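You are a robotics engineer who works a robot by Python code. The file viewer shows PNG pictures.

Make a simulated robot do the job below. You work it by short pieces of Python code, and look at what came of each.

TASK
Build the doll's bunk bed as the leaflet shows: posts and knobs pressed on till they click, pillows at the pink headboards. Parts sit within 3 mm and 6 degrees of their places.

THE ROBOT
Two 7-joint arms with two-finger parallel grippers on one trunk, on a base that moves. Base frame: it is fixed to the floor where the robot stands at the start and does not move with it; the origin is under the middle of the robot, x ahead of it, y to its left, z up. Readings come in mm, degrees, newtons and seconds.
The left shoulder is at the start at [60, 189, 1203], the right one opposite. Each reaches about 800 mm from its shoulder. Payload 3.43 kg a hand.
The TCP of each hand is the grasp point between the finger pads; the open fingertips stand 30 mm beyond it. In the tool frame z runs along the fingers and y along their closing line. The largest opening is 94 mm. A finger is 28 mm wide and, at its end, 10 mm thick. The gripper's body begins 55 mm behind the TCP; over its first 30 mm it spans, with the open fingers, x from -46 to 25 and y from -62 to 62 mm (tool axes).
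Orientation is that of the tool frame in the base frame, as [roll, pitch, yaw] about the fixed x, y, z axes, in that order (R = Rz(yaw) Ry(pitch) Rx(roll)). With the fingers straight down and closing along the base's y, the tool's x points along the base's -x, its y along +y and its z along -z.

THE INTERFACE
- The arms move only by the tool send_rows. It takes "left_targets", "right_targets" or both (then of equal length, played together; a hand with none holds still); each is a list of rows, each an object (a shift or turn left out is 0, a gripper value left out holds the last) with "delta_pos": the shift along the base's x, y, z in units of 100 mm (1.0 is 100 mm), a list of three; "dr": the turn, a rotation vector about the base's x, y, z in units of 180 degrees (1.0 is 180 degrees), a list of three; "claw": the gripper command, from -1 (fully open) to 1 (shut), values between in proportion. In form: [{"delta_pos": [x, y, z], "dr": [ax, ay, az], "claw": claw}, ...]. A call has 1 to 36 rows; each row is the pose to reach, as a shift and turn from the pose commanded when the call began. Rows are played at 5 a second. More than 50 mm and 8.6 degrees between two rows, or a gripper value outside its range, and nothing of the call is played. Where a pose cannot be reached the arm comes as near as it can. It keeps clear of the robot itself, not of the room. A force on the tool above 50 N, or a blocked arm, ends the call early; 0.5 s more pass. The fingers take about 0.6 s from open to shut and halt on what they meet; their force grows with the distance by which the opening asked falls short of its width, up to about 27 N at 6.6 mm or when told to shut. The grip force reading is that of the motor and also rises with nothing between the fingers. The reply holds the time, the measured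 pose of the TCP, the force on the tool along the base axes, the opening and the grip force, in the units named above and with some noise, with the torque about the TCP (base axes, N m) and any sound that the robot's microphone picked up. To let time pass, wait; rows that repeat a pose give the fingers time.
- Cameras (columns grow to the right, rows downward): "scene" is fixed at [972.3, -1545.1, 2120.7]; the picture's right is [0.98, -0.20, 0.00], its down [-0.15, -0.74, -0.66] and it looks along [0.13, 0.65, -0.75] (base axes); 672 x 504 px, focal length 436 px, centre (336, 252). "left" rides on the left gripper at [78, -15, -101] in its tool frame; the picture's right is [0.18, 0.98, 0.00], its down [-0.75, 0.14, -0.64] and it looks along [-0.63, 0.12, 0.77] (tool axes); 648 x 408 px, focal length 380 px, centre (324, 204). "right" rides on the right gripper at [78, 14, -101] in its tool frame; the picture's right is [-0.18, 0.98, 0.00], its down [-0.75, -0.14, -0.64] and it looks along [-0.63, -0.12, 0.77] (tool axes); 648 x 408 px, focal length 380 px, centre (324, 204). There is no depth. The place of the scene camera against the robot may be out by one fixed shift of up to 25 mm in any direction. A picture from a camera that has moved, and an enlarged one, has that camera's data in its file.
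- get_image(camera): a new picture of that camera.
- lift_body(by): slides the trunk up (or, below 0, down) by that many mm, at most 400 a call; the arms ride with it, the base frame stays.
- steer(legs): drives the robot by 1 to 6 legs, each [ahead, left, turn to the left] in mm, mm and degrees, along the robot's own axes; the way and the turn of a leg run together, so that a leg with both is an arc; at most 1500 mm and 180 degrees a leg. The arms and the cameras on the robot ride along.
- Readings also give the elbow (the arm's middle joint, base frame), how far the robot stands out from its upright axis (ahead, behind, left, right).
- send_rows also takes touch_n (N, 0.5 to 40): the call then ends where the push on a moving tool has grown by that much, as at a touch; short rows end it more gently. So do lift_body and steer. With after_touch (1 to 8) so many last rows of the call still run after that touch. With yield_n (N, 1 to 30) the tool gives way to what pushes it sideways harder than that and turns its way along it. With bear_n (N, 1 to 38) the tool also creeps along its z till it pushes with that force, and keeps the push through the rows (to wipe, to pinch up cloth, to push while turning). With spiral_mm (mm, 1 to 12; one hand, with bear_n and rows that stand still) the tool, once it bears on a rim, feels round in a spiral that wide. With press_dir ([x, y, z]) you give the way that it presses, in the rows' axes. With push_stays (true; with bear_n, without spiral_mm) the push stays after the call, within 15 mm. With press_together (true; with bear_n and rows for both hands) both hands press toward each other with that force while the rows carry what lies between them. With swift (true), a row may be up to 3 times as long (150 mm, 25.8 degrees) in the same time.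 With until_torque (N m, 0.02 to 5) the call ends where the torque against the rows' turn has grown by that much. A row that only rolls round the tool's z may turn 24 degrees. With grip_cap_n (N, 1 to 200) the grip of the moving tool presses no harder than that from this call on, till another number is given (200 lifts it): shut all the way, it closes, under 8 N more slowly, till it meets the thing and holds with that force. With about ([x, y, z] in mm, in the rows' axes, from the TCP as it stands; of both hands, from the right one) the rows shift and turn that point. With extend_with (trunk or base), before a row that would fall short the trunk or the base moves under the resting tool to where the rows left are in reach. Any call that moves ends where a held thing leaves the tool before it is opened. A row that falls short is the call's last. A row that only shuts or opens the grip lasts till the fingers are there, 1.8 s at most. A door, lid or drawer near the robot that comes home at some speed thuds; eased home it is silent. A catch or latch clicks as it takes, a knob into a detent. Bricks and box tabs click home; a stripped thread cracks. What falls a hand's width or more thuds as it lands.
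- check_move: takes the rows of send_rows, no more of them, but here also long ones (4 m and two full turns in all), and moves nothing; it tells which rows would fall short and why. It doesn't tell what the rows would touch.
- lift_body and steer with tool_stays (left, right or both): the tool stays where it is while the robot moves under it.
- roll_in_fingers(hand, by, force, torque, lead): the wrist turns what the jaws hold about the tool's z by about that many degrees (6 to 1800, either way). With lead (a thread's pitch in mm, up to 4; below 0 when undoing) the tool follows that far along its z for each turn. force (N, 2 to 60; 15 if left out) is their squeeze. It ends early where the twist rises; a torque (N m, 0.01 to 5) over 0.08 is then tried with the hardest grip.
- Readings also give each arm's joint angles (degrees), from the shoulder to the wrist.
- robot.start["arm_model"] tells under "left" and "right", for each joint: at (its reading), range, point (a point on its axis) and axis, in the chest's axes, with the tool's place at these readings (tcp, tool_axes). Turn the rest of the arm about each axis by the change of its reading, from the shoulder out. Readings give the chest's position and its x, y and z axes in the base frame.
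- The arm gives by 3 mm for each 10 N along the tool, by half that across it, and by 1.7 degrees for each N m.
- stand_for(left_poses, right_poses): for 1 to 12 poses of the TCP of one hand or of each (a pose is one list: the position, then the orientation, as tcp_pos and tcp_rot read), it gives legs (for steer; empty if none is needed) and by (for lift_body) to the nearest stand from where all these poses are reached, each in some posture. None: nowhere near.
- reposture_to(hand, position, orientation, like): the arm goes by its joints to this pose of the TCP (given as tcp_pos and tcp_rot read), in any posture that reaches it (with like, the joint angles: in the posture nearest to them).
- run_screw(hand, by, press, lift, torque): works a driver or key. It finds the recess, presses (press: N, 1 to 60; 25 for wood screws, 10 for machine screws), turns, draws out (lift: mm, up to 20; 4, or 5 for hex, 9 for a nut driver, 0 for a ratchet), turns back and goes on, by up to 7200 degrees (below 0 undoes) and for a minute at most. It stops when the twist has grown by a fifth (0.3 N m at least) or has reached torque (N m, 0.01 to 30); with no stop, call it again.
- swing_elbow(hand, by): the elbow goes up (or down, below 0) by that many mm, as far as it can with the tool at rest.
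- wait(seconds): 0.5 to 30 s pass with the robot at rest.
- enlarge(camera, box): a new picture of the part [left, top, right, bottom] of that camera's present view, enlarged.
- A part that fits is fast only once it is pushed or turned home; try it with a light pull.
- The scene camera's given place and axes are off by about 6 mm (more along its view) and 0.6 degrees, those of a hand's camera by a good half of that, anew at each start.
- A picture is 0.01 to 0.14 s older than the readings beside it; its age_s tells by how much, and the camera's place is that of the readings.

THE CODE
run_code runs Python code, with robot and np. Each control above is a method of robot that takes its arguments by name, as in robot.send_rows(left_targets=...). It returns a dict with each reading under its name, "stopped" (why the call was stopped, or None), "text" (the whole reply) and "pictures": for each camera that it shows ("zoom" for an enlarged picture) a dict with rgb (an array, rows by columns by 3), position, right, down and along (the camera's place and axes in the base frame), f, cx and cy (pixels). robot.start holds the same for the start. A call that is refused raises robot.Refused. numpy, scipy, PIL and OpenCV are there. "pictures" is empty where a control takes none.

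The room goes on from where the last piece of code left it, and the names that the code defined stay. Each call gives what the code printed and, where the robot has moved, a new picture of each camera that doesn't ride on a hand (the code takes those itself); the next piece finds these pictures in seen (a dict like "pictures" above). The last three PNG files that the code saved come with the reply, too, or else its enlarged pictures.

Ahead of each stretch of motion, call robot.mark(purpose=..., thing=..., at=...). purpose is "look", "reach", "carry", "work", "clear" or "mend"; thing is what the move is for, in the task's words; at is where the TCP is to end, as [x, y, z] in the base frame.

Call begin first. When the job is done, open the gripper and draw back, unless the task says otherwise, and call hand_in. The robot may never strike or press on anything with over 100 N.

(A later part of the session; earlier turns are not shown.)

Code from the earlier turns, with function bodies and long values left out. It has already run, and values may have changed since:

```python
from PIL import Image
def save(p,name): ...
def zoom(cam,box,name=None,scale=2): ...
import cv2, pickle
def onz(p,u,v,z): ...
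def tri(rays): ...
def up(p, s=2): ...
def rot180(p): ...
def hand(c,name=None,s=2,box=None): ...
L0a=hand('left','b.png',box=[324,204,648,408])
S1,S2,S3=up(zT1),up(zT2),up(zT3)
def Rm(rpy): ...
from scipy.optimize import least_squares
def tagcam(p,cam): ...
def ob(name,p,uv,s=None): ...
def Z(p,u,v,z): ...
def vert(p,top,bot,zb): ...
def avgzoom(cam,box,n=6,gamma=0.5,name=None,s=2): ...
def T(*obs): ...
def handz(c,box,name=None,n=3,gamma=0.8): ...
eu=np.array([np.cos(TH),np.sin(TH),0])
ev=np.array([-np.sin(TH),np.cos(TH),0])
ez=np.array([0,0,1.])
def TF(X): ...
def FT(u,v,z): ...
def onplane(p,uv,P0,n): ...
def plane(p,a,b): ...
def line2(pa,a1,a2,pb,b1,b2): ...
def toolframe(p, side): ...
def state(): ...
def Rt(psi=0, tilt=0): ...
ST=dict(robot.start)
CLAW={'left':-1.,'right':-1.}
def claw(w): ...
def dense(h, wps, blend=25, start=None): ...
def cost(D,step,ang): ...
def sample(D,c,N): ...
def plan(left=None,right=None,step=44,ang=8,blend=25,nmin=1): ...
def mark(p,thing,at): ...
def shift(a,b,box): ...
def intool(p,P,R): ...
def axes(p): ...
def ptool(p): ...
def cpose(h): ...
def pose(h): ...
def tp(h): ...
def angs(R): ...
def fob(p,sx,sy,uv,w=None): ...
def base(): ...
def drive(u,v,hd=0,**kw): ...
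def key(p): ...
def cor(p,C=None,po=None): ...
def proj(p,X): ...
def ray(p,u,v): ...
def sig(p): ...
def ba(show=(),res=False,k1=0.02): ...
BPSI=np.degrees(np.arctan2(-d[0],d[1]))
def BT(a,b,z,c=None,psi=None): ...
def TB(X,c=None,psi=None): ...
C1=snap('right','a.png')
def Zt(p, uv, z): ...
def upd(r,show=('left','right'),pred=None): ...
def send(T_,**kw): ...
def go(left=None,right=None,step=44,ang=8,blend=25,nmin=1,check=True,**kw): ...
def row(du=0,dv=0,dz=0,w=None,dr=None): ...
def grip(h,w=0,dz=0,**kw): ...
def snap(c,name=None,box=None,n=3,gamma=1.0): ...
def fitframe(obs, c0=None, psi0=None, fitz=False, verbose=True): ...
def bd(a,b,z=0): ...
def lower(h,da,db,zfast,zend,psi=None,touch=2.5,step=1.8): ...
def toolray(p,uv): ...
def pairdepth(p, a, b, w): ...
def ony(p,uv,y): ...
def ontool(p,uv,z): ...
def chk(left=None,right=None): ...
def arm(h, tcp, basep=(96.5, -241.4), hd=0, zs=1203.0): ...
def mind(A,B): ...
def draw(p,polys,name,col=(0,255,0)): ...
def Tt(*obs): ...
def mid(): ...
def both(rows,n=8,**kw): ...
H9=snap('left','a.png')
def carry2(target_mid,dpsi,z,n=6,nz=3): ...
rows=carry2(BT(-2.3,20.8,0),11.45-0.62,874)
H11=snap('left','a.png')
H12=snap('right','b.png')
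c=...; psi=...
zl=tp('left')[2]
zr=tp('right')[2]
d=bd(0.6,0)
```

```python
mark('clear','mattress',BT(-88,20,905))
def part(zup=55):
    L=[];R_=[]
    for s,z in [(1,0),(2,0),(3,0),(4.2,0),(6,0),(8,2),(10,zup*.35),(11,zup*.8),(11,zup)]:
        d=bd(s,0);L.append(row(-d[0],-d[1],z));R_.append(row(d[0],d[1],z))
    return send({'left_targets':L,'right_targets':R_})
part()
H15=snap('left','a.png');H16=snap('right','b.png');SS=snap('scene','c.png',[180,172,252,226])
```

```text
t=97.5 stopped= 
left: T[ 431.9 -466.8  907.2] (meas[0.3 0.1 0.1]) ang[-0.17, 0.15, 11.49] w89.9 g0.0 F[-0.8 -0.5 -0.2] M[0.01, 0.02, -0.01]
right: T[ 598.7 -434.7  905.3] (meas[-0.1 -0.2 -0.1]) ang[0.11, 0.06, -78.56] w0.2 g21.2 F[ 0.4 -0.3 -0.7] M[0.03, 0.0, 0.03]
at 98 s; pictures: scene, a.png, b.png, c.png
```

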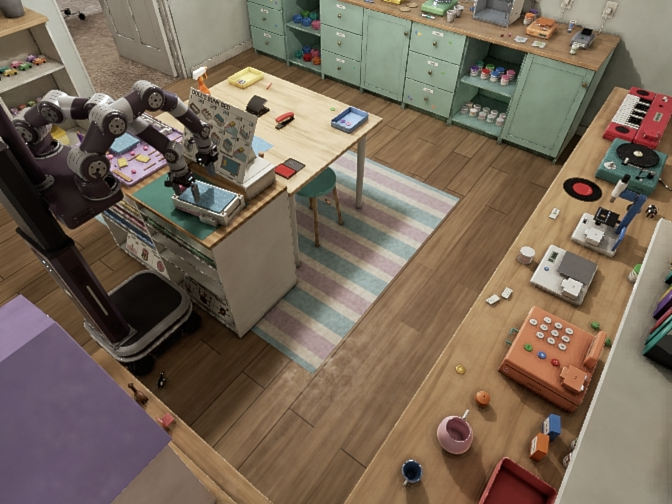

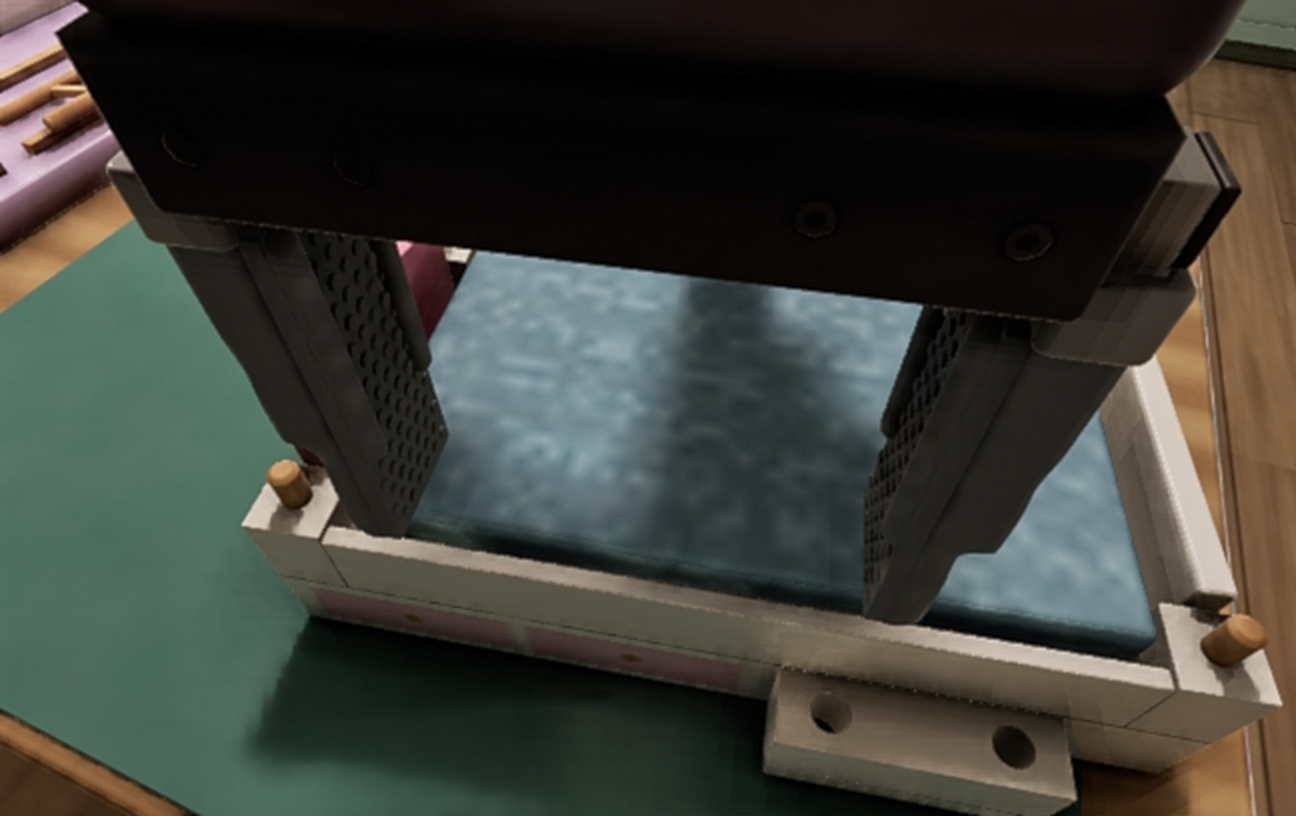

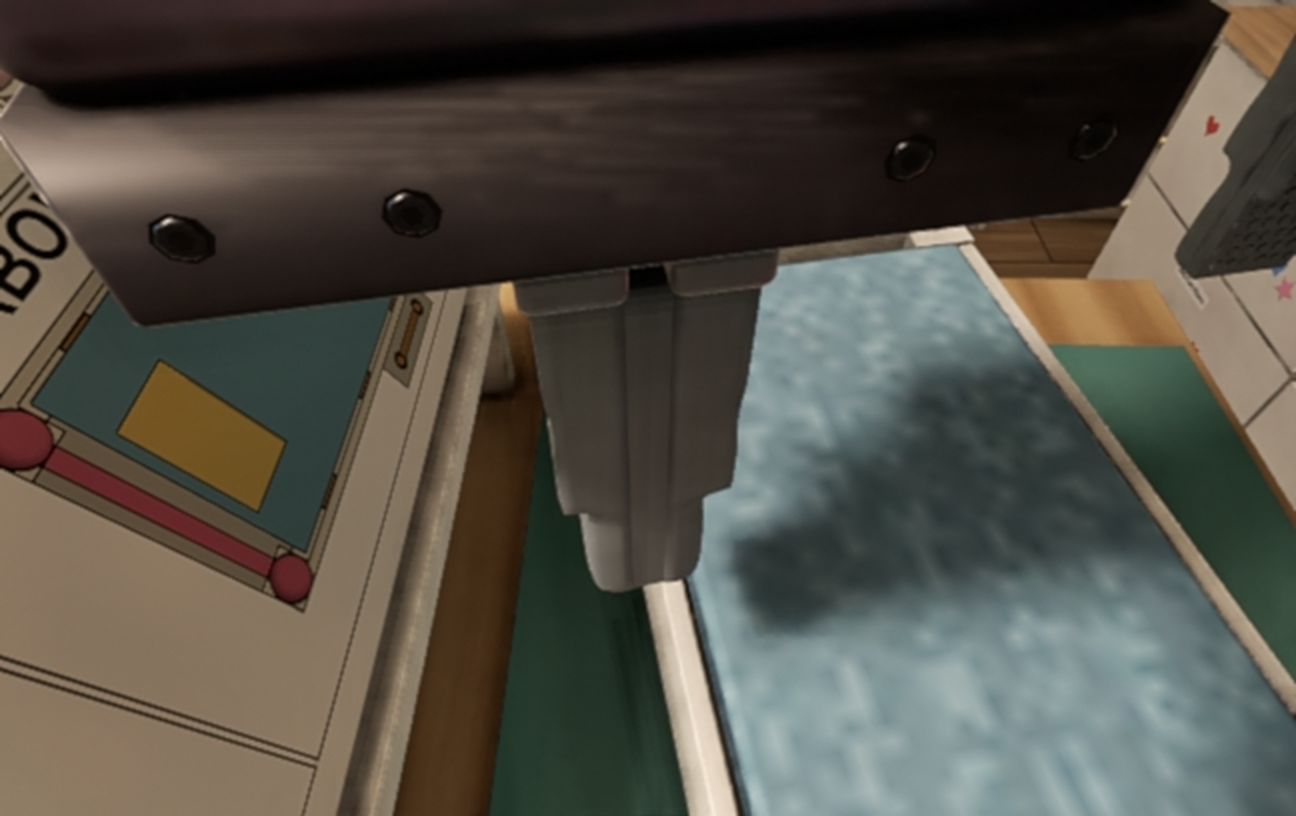

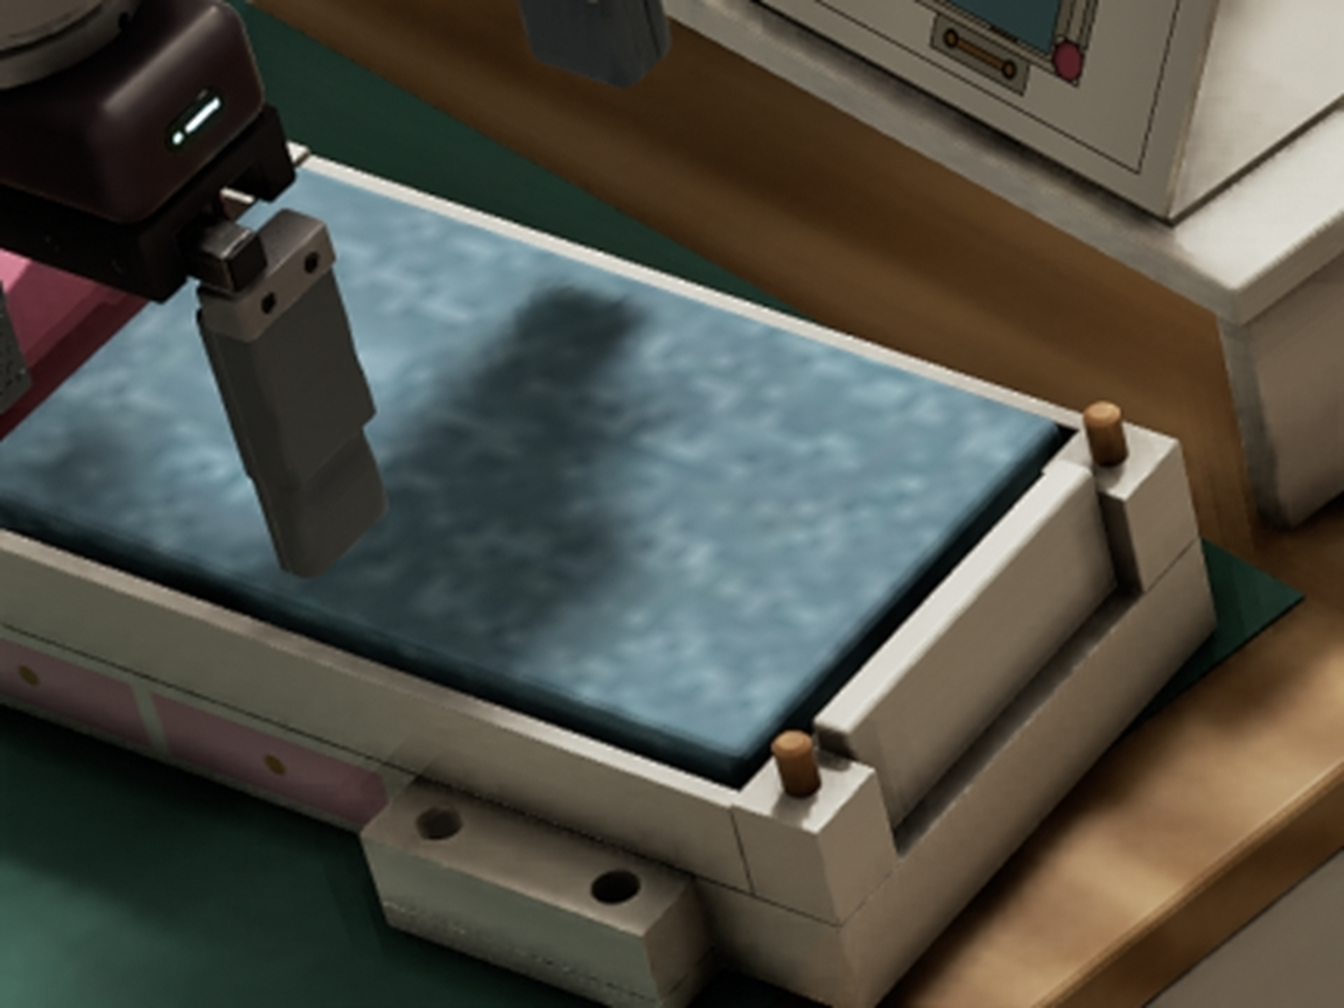

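```python
LF2=snap('right','a.png',[0,140,230,315],gamma=.7)
H15z=snap('left','b.png',[460,190,648,360],gamma=.7)
c,psi=fitframe([(H15,(-62.8,127.7,833.5),(282,471)),(H15,(-74.6,139.4,820.5),(242,526)),(H15,(-74.6,115.8,820.5),(321,541)),(H15,(-86.2,-34.6,790.5),(831,713)),(H15,(-86.2,-84.5,790.5),(1014,747)),(H15,(-62.8,-127.7,833.5),(1249,629)),(H15,(-74.6,-115.8,820.5),(1176,689)),(H15,(-51,-115.8,820.5),(1160,604))],fitz=True)
print('foot',[TB(Zt(H15,uv,822),c,psi) for uv in [(1100,415),(1153,625)]],'head',[TB(Zt(H15,uv,822),c,psi) for uv in [(472,258),(432,335)]],'near top',[TB(Zt(H15,uv,822),c,psi) for uv in [(440,517),(850,587),(1140,636)]])
print('right cam far',[TB(Zt(H16,uv,820.5)) for uv in [(689,585),(741,810),(684,585),(733,810)]],'near',[TB(Zt(H16,uv,822)) for uv in [(960,250),(1290,710)]],'foot',[TB(Zt(H16,uv,822.5)) for uv in [(800,263),(950,246)]])
```

```text
frame [ 520.  -470.1] 11.55 dz -0.17 res [[1.1, 1.3], [0.3, -0.1], [-1.4, -1.3], [-0.2, 0.6], [-0.5, 0.4], [0.1, 0.8], [3.8, -0.8], [-1.0, -1.5]]
foot [array([  13.6, -112.1,  822. ]), array([ -59.2, -111.7,  822. ])] head [array([ 51.6, 113.1, 822. ]), array([  8.4, 113. , 822. ])] near top [array([-62.2,  83.8, 822. ]), array([-62.8, -33.2, 822. ]), array([ -63.1, -107.6,  822. ])]
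right cam far [array([ 68.2,   8.2, 820.5]), array([ 68.8,  63.3, 820.5]), array([ 69.5,   8. , 820.5]), array([ 70.6,  63. , 820.5])] near [array([ -63.9, -108. ,  822. ]), array([-64.5,  67. , 822. ])] foot [array([  -1.2, -111.5,  822.5]), array([ -60.8, -110.4,  822.5])]
at 98 s; pictures: a.png, b.png
```

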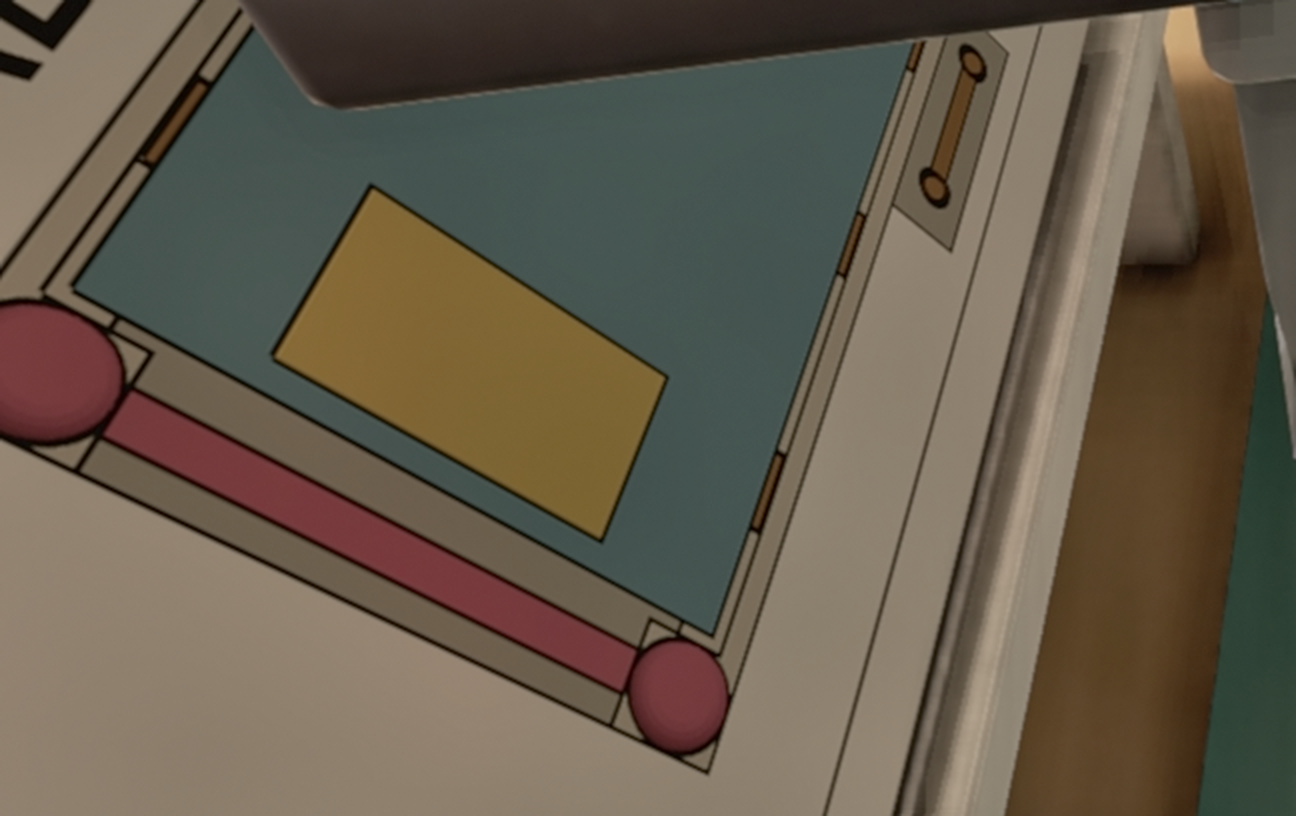

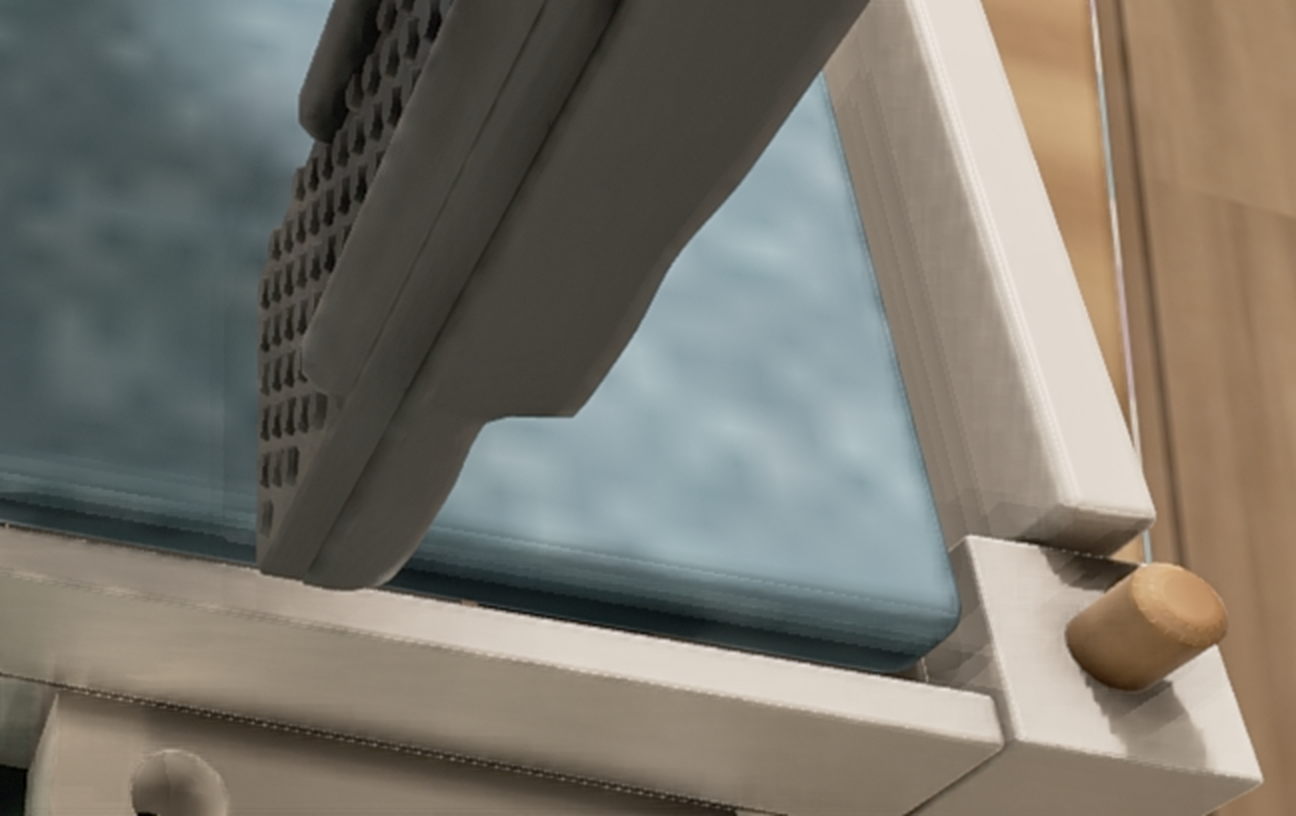

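```python
src=np.array([(708,772),(650,620),(612,724),(152,352),(78,470),(935,187),(972,63),(951,250),(894,206),(146,163),(202,82),(44,293)],float)
dst=np.array([(-74.7,139.5),(-51,116),(-51,139.5),(51,116),(51,139.5),(-86.2,-34.6),(-86.2,-84.5),(-96.9,-20),(-74.7,-20),(67.3,84.7),(67.3,65),(69.5,116)])
Hm,_=cv2.findHomography(src,dst,0);ap=lambda P:cv2.perspectiveTransform(np.array(P,float)[None],Hm)[0]
print(np.round(ap(src)-dst,1).tolist())
print('pillow',ap([(371,184),(668,377),(602,542),(272,356)]),'mattress',ap([(73,289),(713,636)]))
# pillows in the tray
print('P1',[TF(Z(L0a,*uv,778)) for uv in [(303,563),(612,524),(688,712),(352,765)]])
print('P1s',[TF(Z(S2,*uv,778)) for uv in [(268,393),(452,342),(520,520),(322,560)]])
print('P2s',[TF(Z(S2,*uv,778)) for uv in [(672,372),(785,277),(1032,356),(918,447)]])
print('P2',[Zt(C1,uv,778) for uv in [(20,398),(296,327),(317,425),(10,505)]])
```

```text
[[0.1, 0.2], [0.1, 0.1], [0.1, -0.2], [0.2, -0.2], [0.0, 0.3], [0.1, -0.4], [0.3, 0.2], [0.3, -0.2], [-1.1, 0.3], [0.2, 0.5], [0.3, -0.2], [-0.7, -0.4]]
pillow [[ 35.1  63.5]
 [-35.3  63.8]
 [-35.2 106. ]
 [ 34.9 105.6]] mattress [[ 65.8 112.6]
 [-65.8 112.5]]
P1 [array([505.4, 136.4, 778. ]), array([477.4,  75.7, 778. ]), array([443.1,  91. , 778. ]), array([470.4, 153. , 778. ])]
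P1s [array([468.7, 150.2, 778. ]), array([504.9, 133.3, 778. ]), array([474.2,  65.5, 778. ]), array([439.4,  88.3, 778. ])]
P2s [array([527.6,  84.1, 778. ]), array([565. ,  93.5, 778. ]), array([579.8,  24.1, 778. ]), array([543.4,  16.8, 778. ])]
P2 [array([563.6,  92.7, 778. ]), array([577.3,  25.8, 778. ]), array([540.1,  17. , 778. ]), array([529.1,  84.2, 778. ])]
at 98 s; pictures: none, as the robot has not moved
```

```python
mark('reach','pillow',(553.4,54.8,798))
go(left=[((450,-330,915),Rt(25)),((553.4,40,890),Rt(100.5),54),((553.4,54.8,840),)],right=[((590,-520,930),Rt(-65)),((440,-680,950),Rt(0),45)],blend=45)
J1=snap('left','a.png');J1z=snap('left','b.png',[150,130,500,380],gamma=.8)
```

```text
t=102.5 stopped= 
left: T[552.5  52.8 838.7] (meas[-0.  -0.1 -0. ]) ang[-0.03, 0.08, 100.54] w54.2 g0.2 F[-1.  -0.8  1. ] M[-0.01, 0.01, 0.01]
right: T[ 439.9 -676.8  951.4] (meas[-0.   0.3  0.1]) ang[0.13, -0.24, 0.08] w44.6 g0.1 F[-0.3 -0.2 -0.5] M[0.01, 0.0, 0.05]
at 103 s; pictures: scene, a.png, b.png
```

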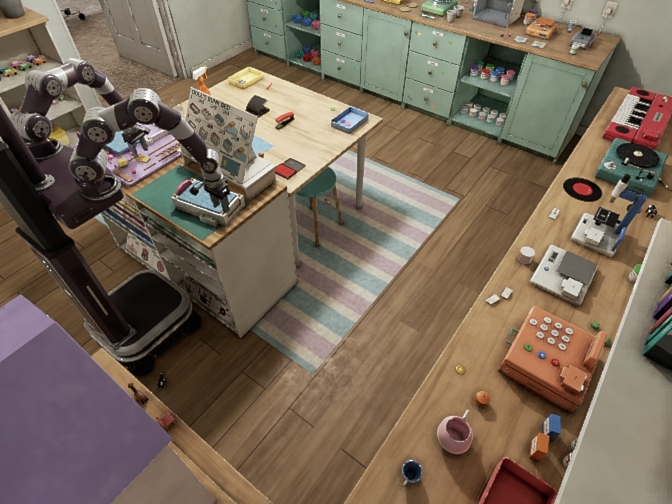

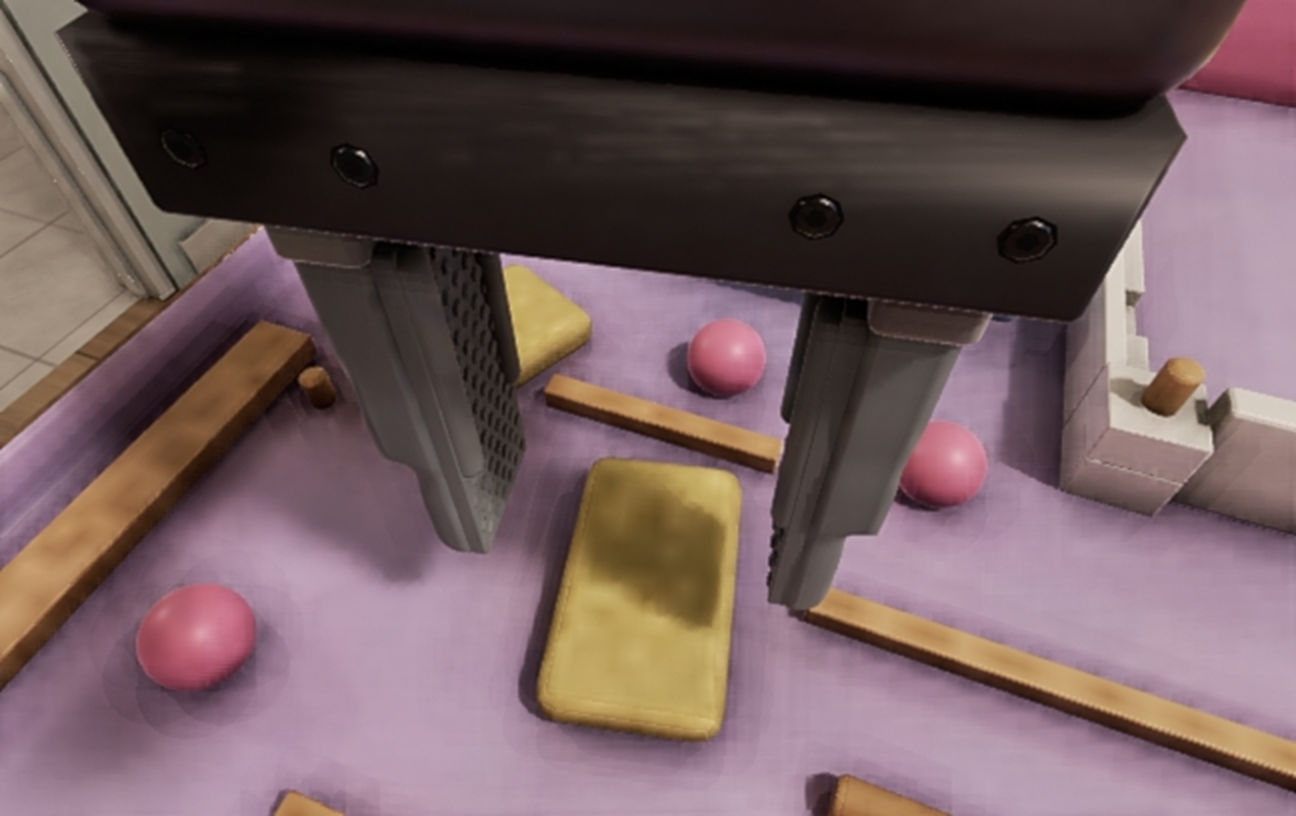

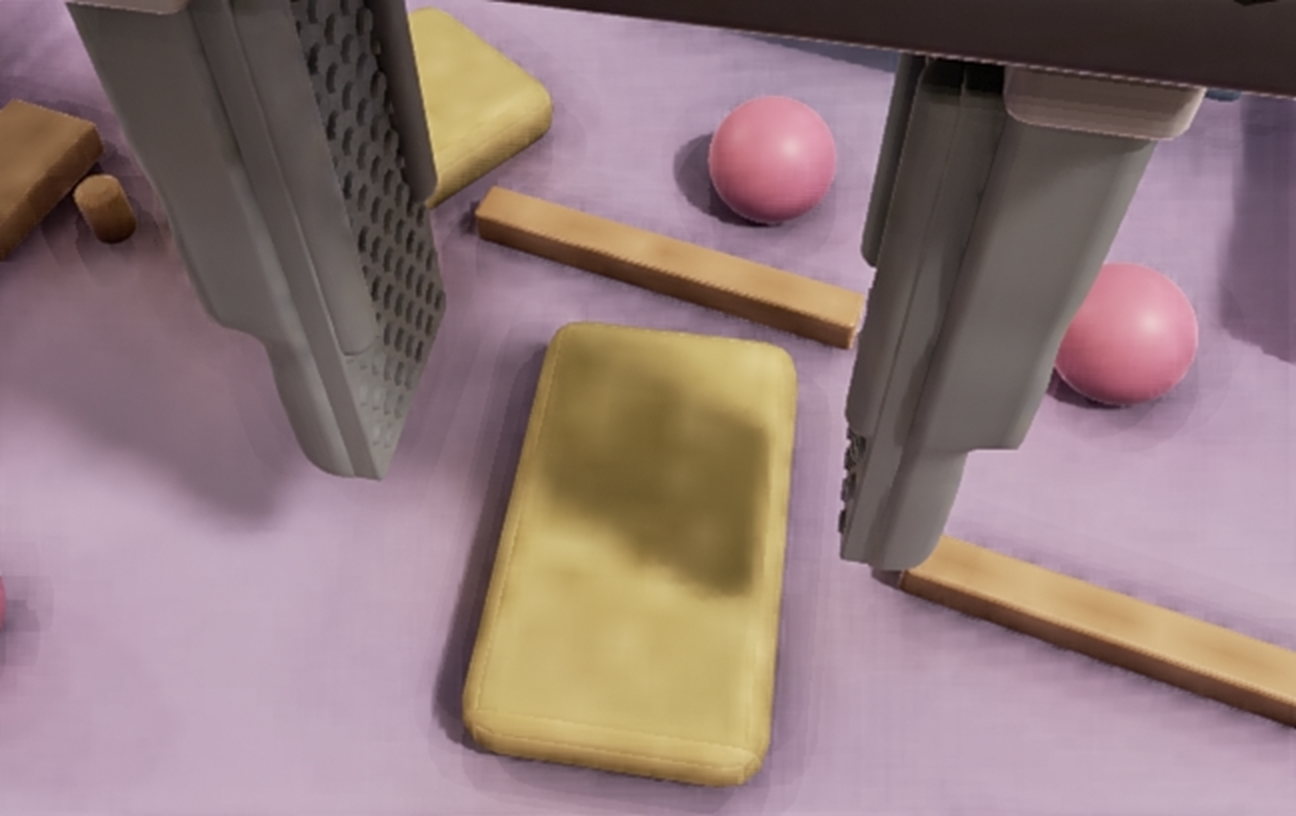

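```python
from scipy.spatial import ConvexHull
_g=np.array([[np.cos(a)*np.cos(b),np.sin(a)*np.cos(b),np.sin(b)] for a in np.linspace(0,2*np.pi,36,endpoint=False) for b in np.linspace(-np.pi/2,np.pi/2,13)])
def rbox(h,r): return np.concatenate([np.array([sx,sy,sz])*(np.array(h)-r)+_g*r for sx in(-1,1) for sy in(-1,1) for sz in(-1,1)])
def hulldist(uv,pts):
    H=ConvexHull(uv);return (pts@H.equations[:,:2].T+H.equations[:,2]).max(1)
def contour(p,seed,kind='yellow'):
    hsv=cv2.cvtColor(cv2.GaussianBlur(p['rgb'],(0,0),1.2),cv2.COLOR_RGB2HSV).astype(int);Hh,Ss,Vv=hsv[...,0],hsv[...,1],hsv[...,2]
    m={'yellow':(Hh>17)&(Hh<33)&(Ss>75),'pink':((Hh>160)|(Hh<4))&(Ss>78),'purple':(Hh>128)&(Hh<152)&(Ss>105)}[kind].astype(np.uint8)
    m=cv2.morphologyEx(m,cv2.MORPH_OPEN,np.ones((5,5),np.uint8))
    n,lab=cv2.connectedComponents(m);m=(lab==lab[seed[1],seed[0]]).astype(np.uint8)
    c=max(cv2.findContours(m,cv2.RETR_EXTERNAL,cv2.CHAIN_APPROX_NONE)[0],key=len)[:,0].astype(float)+.5
    return c[::4]
def fitpillow(p,seed,c0,psi0,zb,dims=(35.2,21.1,6.5),r=4.,free=False,name=None,keep=None):
    pts=contour(p,seed);q=cor(p,None,{})
    if keep is not None: pts=pts[keep(pts)]
    def model(x):
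        h=x[3:6] if free else dims
        B=rbox(h,x[6] if free else r);s=np.radians(x[2])
        X=np.stack([x[0]+B[:,0]*np.cos(s)-B[:,1]*np.sin(s),x[1]+B[:,0]*np.sin(s)+B[:,1]*np.cos(s),zb+h[2]+B[:,2]],1)
        return proj(q,X[:,:1]*eu+X[:,1:2]*ev+X[:,2:]*ez)
    s=least_squares(lambda x:hulldist(model(x),pts),[*c0,psi0]+([*dims,r] if free else []),loss='cauchy',f_scale=2,diff_step=1e-4)
    if name:
        im=p['rgb'].copy();uv=model(s.x);cv2.polylines(im,[np.round(uv[ConvexHull(uv).vertices]).astype(np.int32)],True,(0,0,255),1)
        for a in pts: cv2.circle(im,tuple(a.astype(int)),1,(255,0,0),-1)
        Image.fromarray(im).save(name)
    print('pillow',np.round(s.x,2).tolist(),'median res',round(float(np.median(abs(s.fun))),2));return s.x
x=fitpillow(J1z,(630,650),(553,55),100.5,766.5,free=True,name='a.png');print(tp('left'))
```

```text
pillow [553.22, 57.7, 102.62, 33.73, 20.45, 6.34, 5.59] median res 0.46
[552.5  52.8 838.7]
at 103 s; pictures: a.png
```

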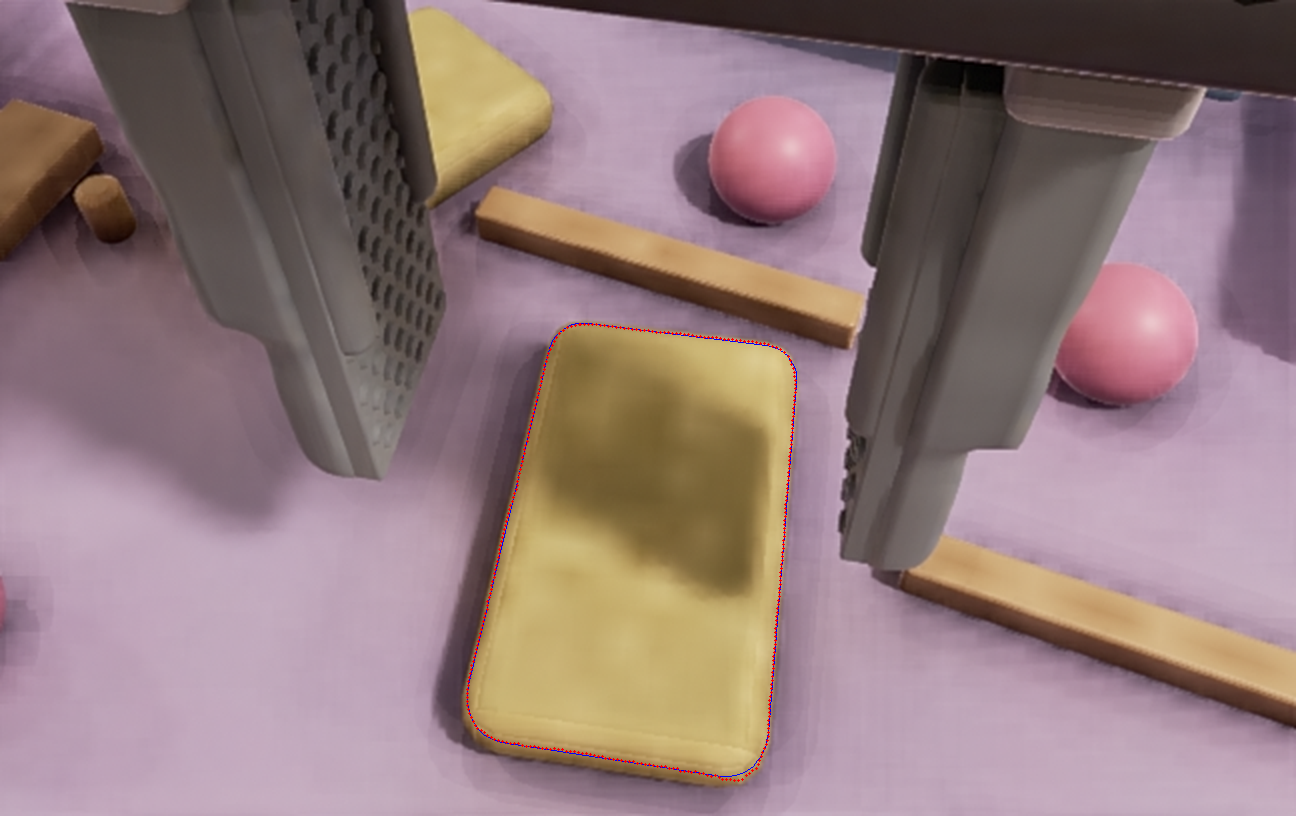

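```python
def contour(p,seed,kind='yellow'):
    hsv=cv2.cvtColor(cv2.GaussianBlur(p['rgb'],(0,0),1.0),cv2.COLOR_RGB2HSV).astype(int);Hh,Ss,Vv=hsv[...,0],hsv[...,1],hsv[...,2]
    m={'yellow':(Hh>9)&(Hh<38)&(Ss>60),'pink':((Hh>160)|(Hh<4))&(Ss>78),'purple':(Hh>128)&(Hh<152)&(Ss>105)}[kind].astype(np.uint8)
    m=cv2.morphologyEx(m,cv2.MORPH_OPEN,np.ones((5,5),np.uint8))
    n,lab=cv2.connectedComponents(m);m=(lab==lab[seed[1],seed[0]]).astype(np.uint8)
    c=max(cv2.findContours(m,cv2.RETR_EXTERNAL,cv2.CHAIN_APPROX_NONE)[0],key=len)[:,0].astype(float)+.5
    return c[::4]
x=fitpillow(J1z,(630,650),(553,55),100.5,766.5,free=True);PD=x[3:7]
x=fitpillow(J1z,(630,650),(553,55),100.5,766.5,dims=(34.8,20.8,6.5),r=4.5)
go(left=[((x[0],x[1],820),Rt(x[2]),52),((x[0],x[1],799.5),)],step=16,blend=5)
grip('left',0);assert 37<ST['left_gripper_width']<44
GP=tp('left')[2]
J2z=snap('left','b.png',[150,130,500,380],gamma=.8)
tg=BT(0,84.7,864)
mark('carry','pillow',BT(0,84.7,856))
go(left=[((x[0],x[1],850),),((525,-200,915),Rt(50)),((tg[0],tg[1],915),Rt(BPSI)),(tg,)],blend=35)
J3=snap('left','a.png')
```

```text
pillow [553.2, 57.11, 102.62, 34.89, 20.92, 6.59, 6.59] median res 0.36
pillow [553.21, 57.55, 102.62] median res 0.8
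t=103.6 stopped= 
left: T[552.4  58.4 799.4] (meas[-0.5  0.6 -0.1]) ang[0.36, -0.17, 102.37] w52.2 g0.1 F[ 0.6 -0.   0.6] M[-0.02, -0.02, 0.02]
t=104.2 stopped= {'left_mean force': [-0.02, 0.12, 0.08], 'right_mean force': [-0.16, 0.06, -0.38]}
left: T[552.2  58.8 799.4] (meas[-0.3  0.5  0. ]) ang[0.33, -0.14, 102.62] w41.0 g27.5 F[1.2 0.6 0.8] M[-0.04, 0.01, 0.04]
t=108.3 stopped= 
left: T[ 503.8 -387.1  864.6] (meas[0. 0. 0.]) ang[-0.19, -0.16, 11.85] w41.0 g27.9 F[-0.3 -0.1  0. ] M[0.0, -0.04, 0.01]
at 108 s; pictures: scene, b.png, a.png
```

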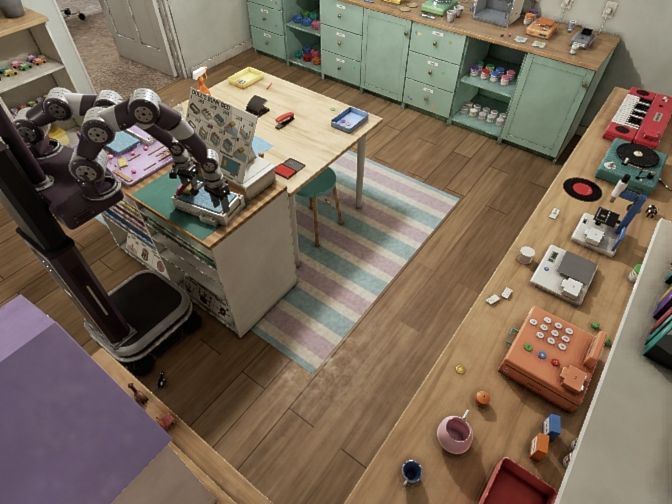

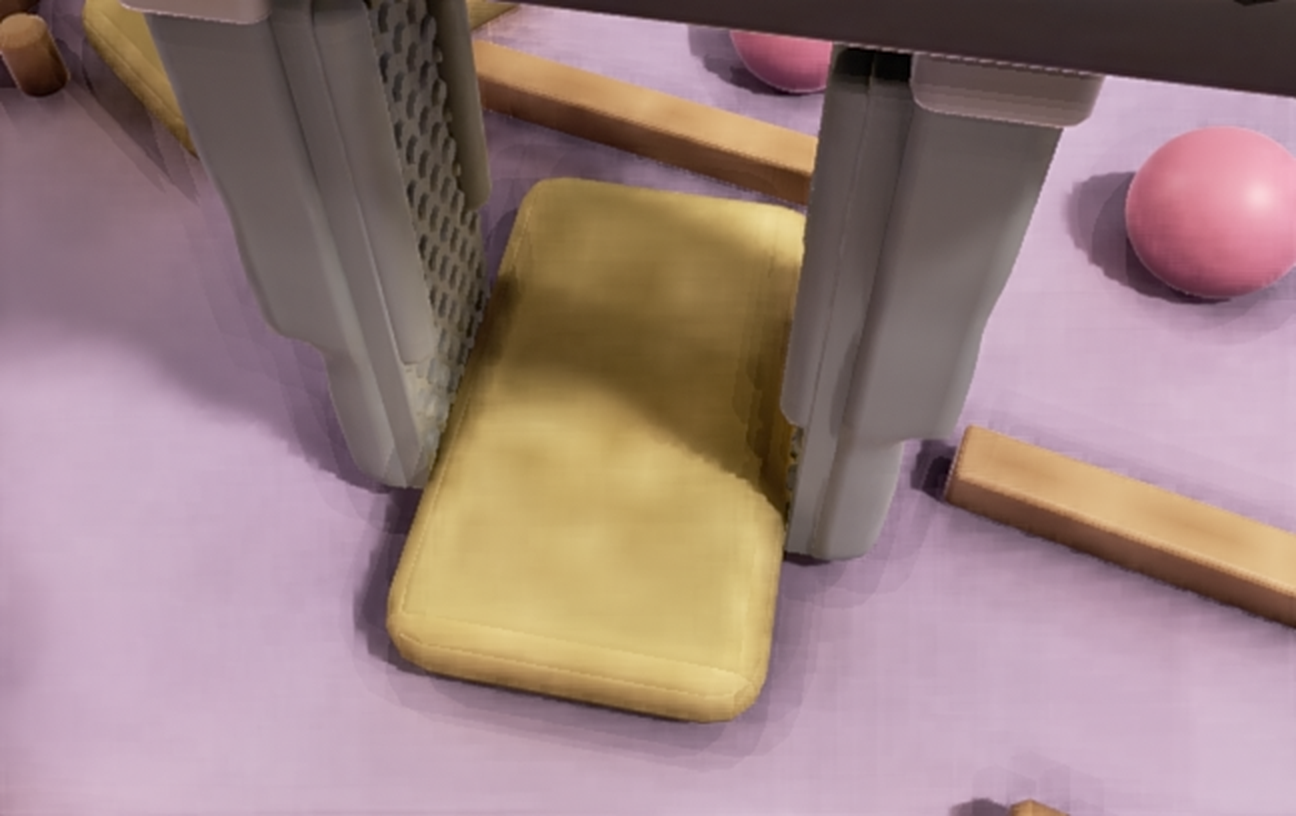

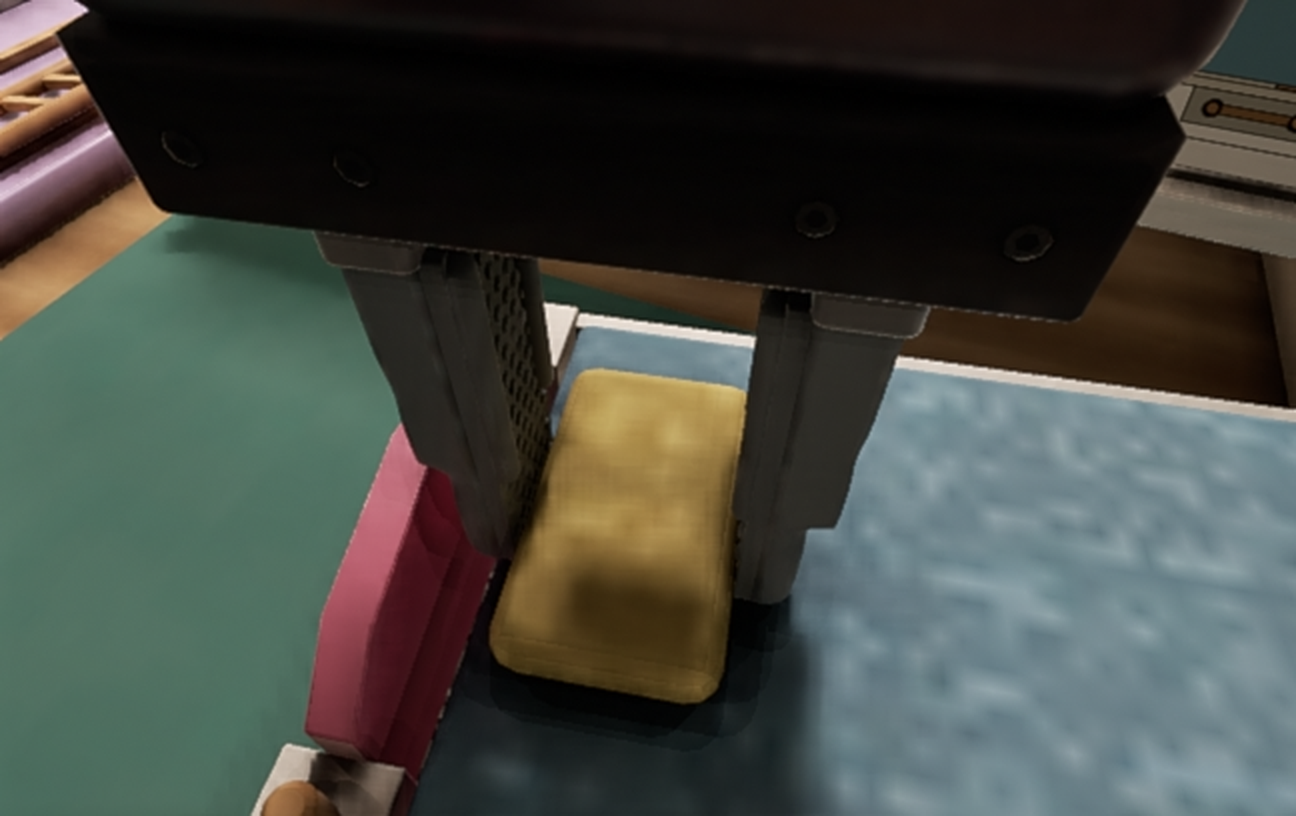

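```python
c,psi=fitframe([(J3,(-51,115.8,820.5),(405,768)),(J3,(-51,139.4,820.5),(286,744)),(J3,(74.6,115.8,820.5),(578,307))])
print([TB(Zt(J3,uv,820.5),c,psi) for uv in [(950,364),(1280,406)]])
x=fitpillow(J3,(640,450),tp('left')[:2],11.8,tp('left')[2]-(GP-766.5),dims=(34.9,20.9,6.6),r=6.5,keep=lambda P:(P[:,1]>610)|(P[:,1]<420)&(P[:,0]<730))
print(TB(x,c,psi),TB(x),TB(tp('left')))
```

```text
frame [ 520.3 -468.9] 11.47 dz 0.02 res [[0.8, 0.5], [-0.6, -0.8], [-0.2, 0.4]]
[array([ 72.4,  12.4, 820.5]), array([ 73.6, -70.1, 820.5])]
pillow [502.17, -387.48, 12.48] median res 138.35
[-1.6 83.3 12.5] [-1.5 85.  12.5] [  0.1  85.  864.6]
at 108 s; pictures: none, as the robot has not moved
```

```python
p=tp('left')+bd(1.7,0.9)
go(left=[((p[0],p[1],860.5),),((p[0],p[1],851),)],step=2.2,touch_n=2.5,blend=1)
assert ST['stopped']
mark('clear','pillow',(p[0],p[1],915))
send({'left_targets':[row(dz=0.6,w=46)]*3+[row(dz=8),row(dz=32),row(dz=56)]});CLAW['left']=claw(46)
J4=snap('left','a.png');SS=snap('scene','b.png',[168,170,252,233])
```

```text
t=109.9 stopped=stopped in row 6 (left hand): the force on the tool changed by as much as was asked; the commanded pose now li 
left: T[ 507.  -386.2  858.5] (meas[ 0.2 -0.   0. ]) ang[-0.13, -0.07, 11.83] w41.0 g27.1 F[-0.5 -0.9  1. ] M[0.03, 0.02, -0.01]
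t=111.8 stopped= 
left: T[ 504.1 -387.3  917.3] (meas[-0.1 -0.7  0.1]) ang[-0.19, -0.1, 11.3] w46.1 g0.0 F[0.1 0.1 0. ] M[0.01, 0.0, -0.05]
at 112 s; pictures: scene, a.png, b.png
```

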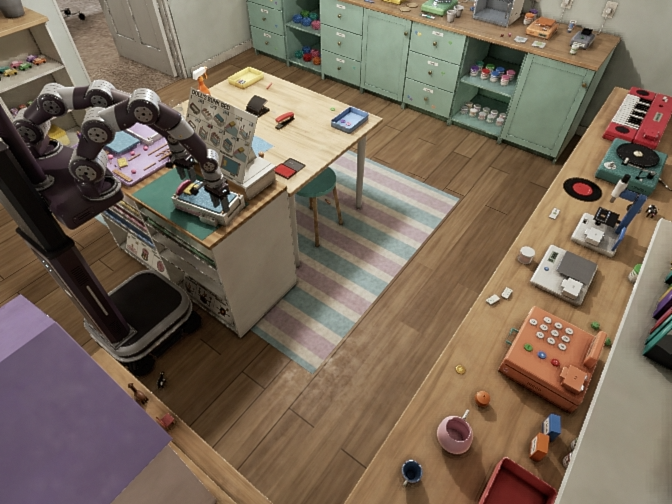

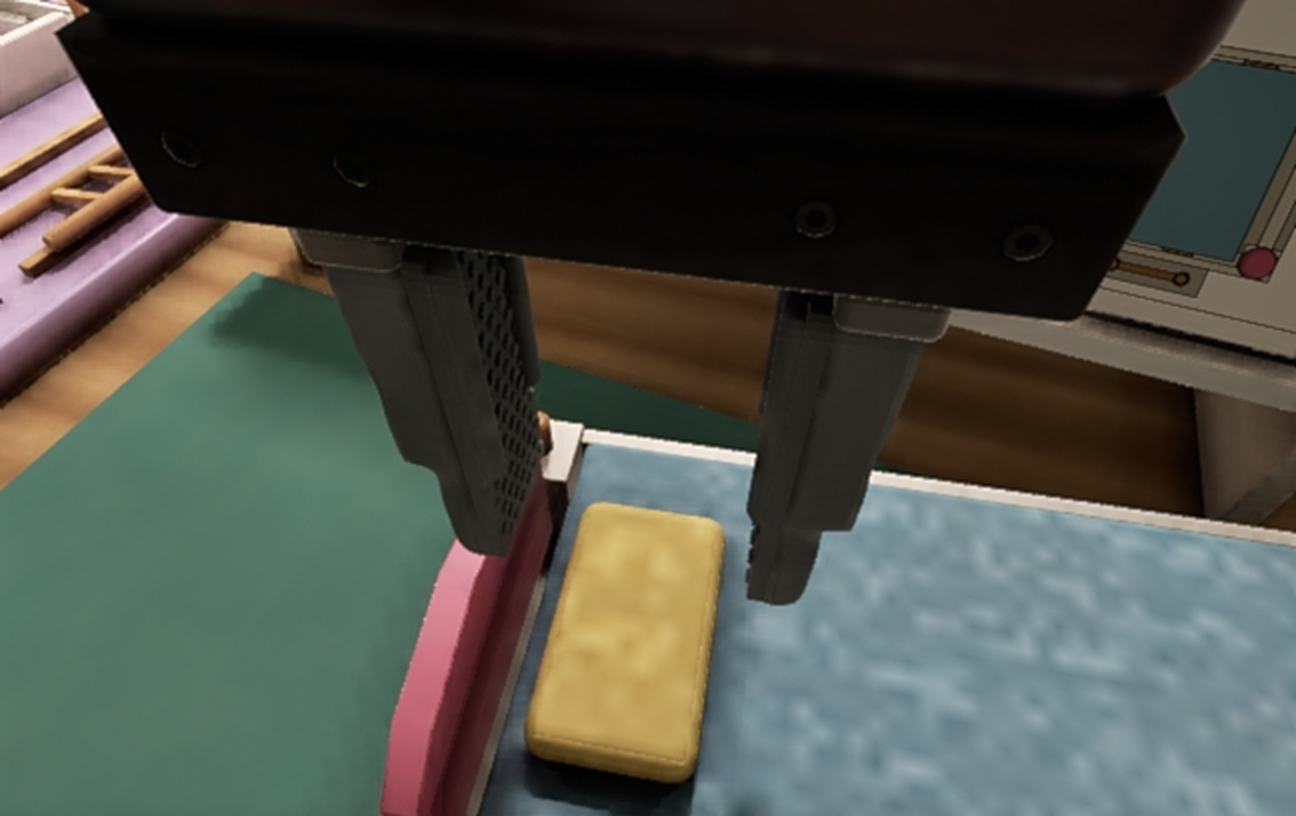

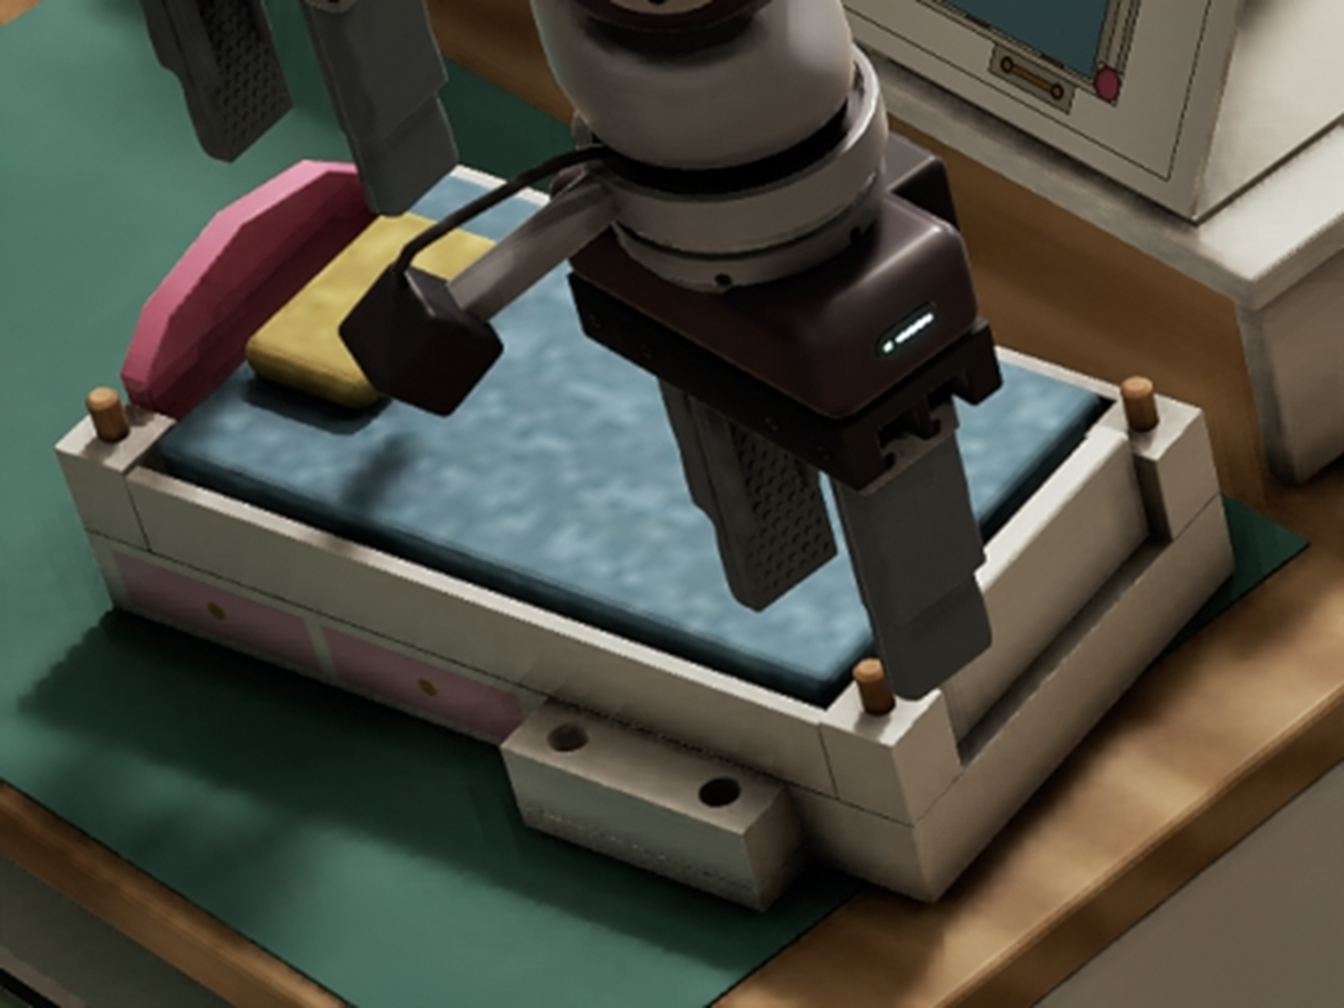

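```python
J4z=snap('left','a.png',[190,200,430,408],gamma=.8)
x=fitpillow(J4z,(640,450),tp('left')[:2],11.8,824,dims=(34.9,20.9,6.6),r=6.5,name='b.png')
print(TB(x),'blk',TB(Zt(J4,(583,425),820.5)),TB(Zt(J4,(567,482),820.5)),'rail',[TB(Zt(J4,uv,820.5)) for uv in [(900,474),(1280,532)]])
```

```text
pillow [504.58, -385.6, 11.69] median res 1.85
[ 1.2 86.4 11.7] blk [ 74.4 117.9 820.5] [ 50.7 117.5 820.5] rail [array([ 73.4,  12.8, 820.5]), array([  72.6, -100.8,  820.5])]
at 112 s; pictures: a.png, b.png
```

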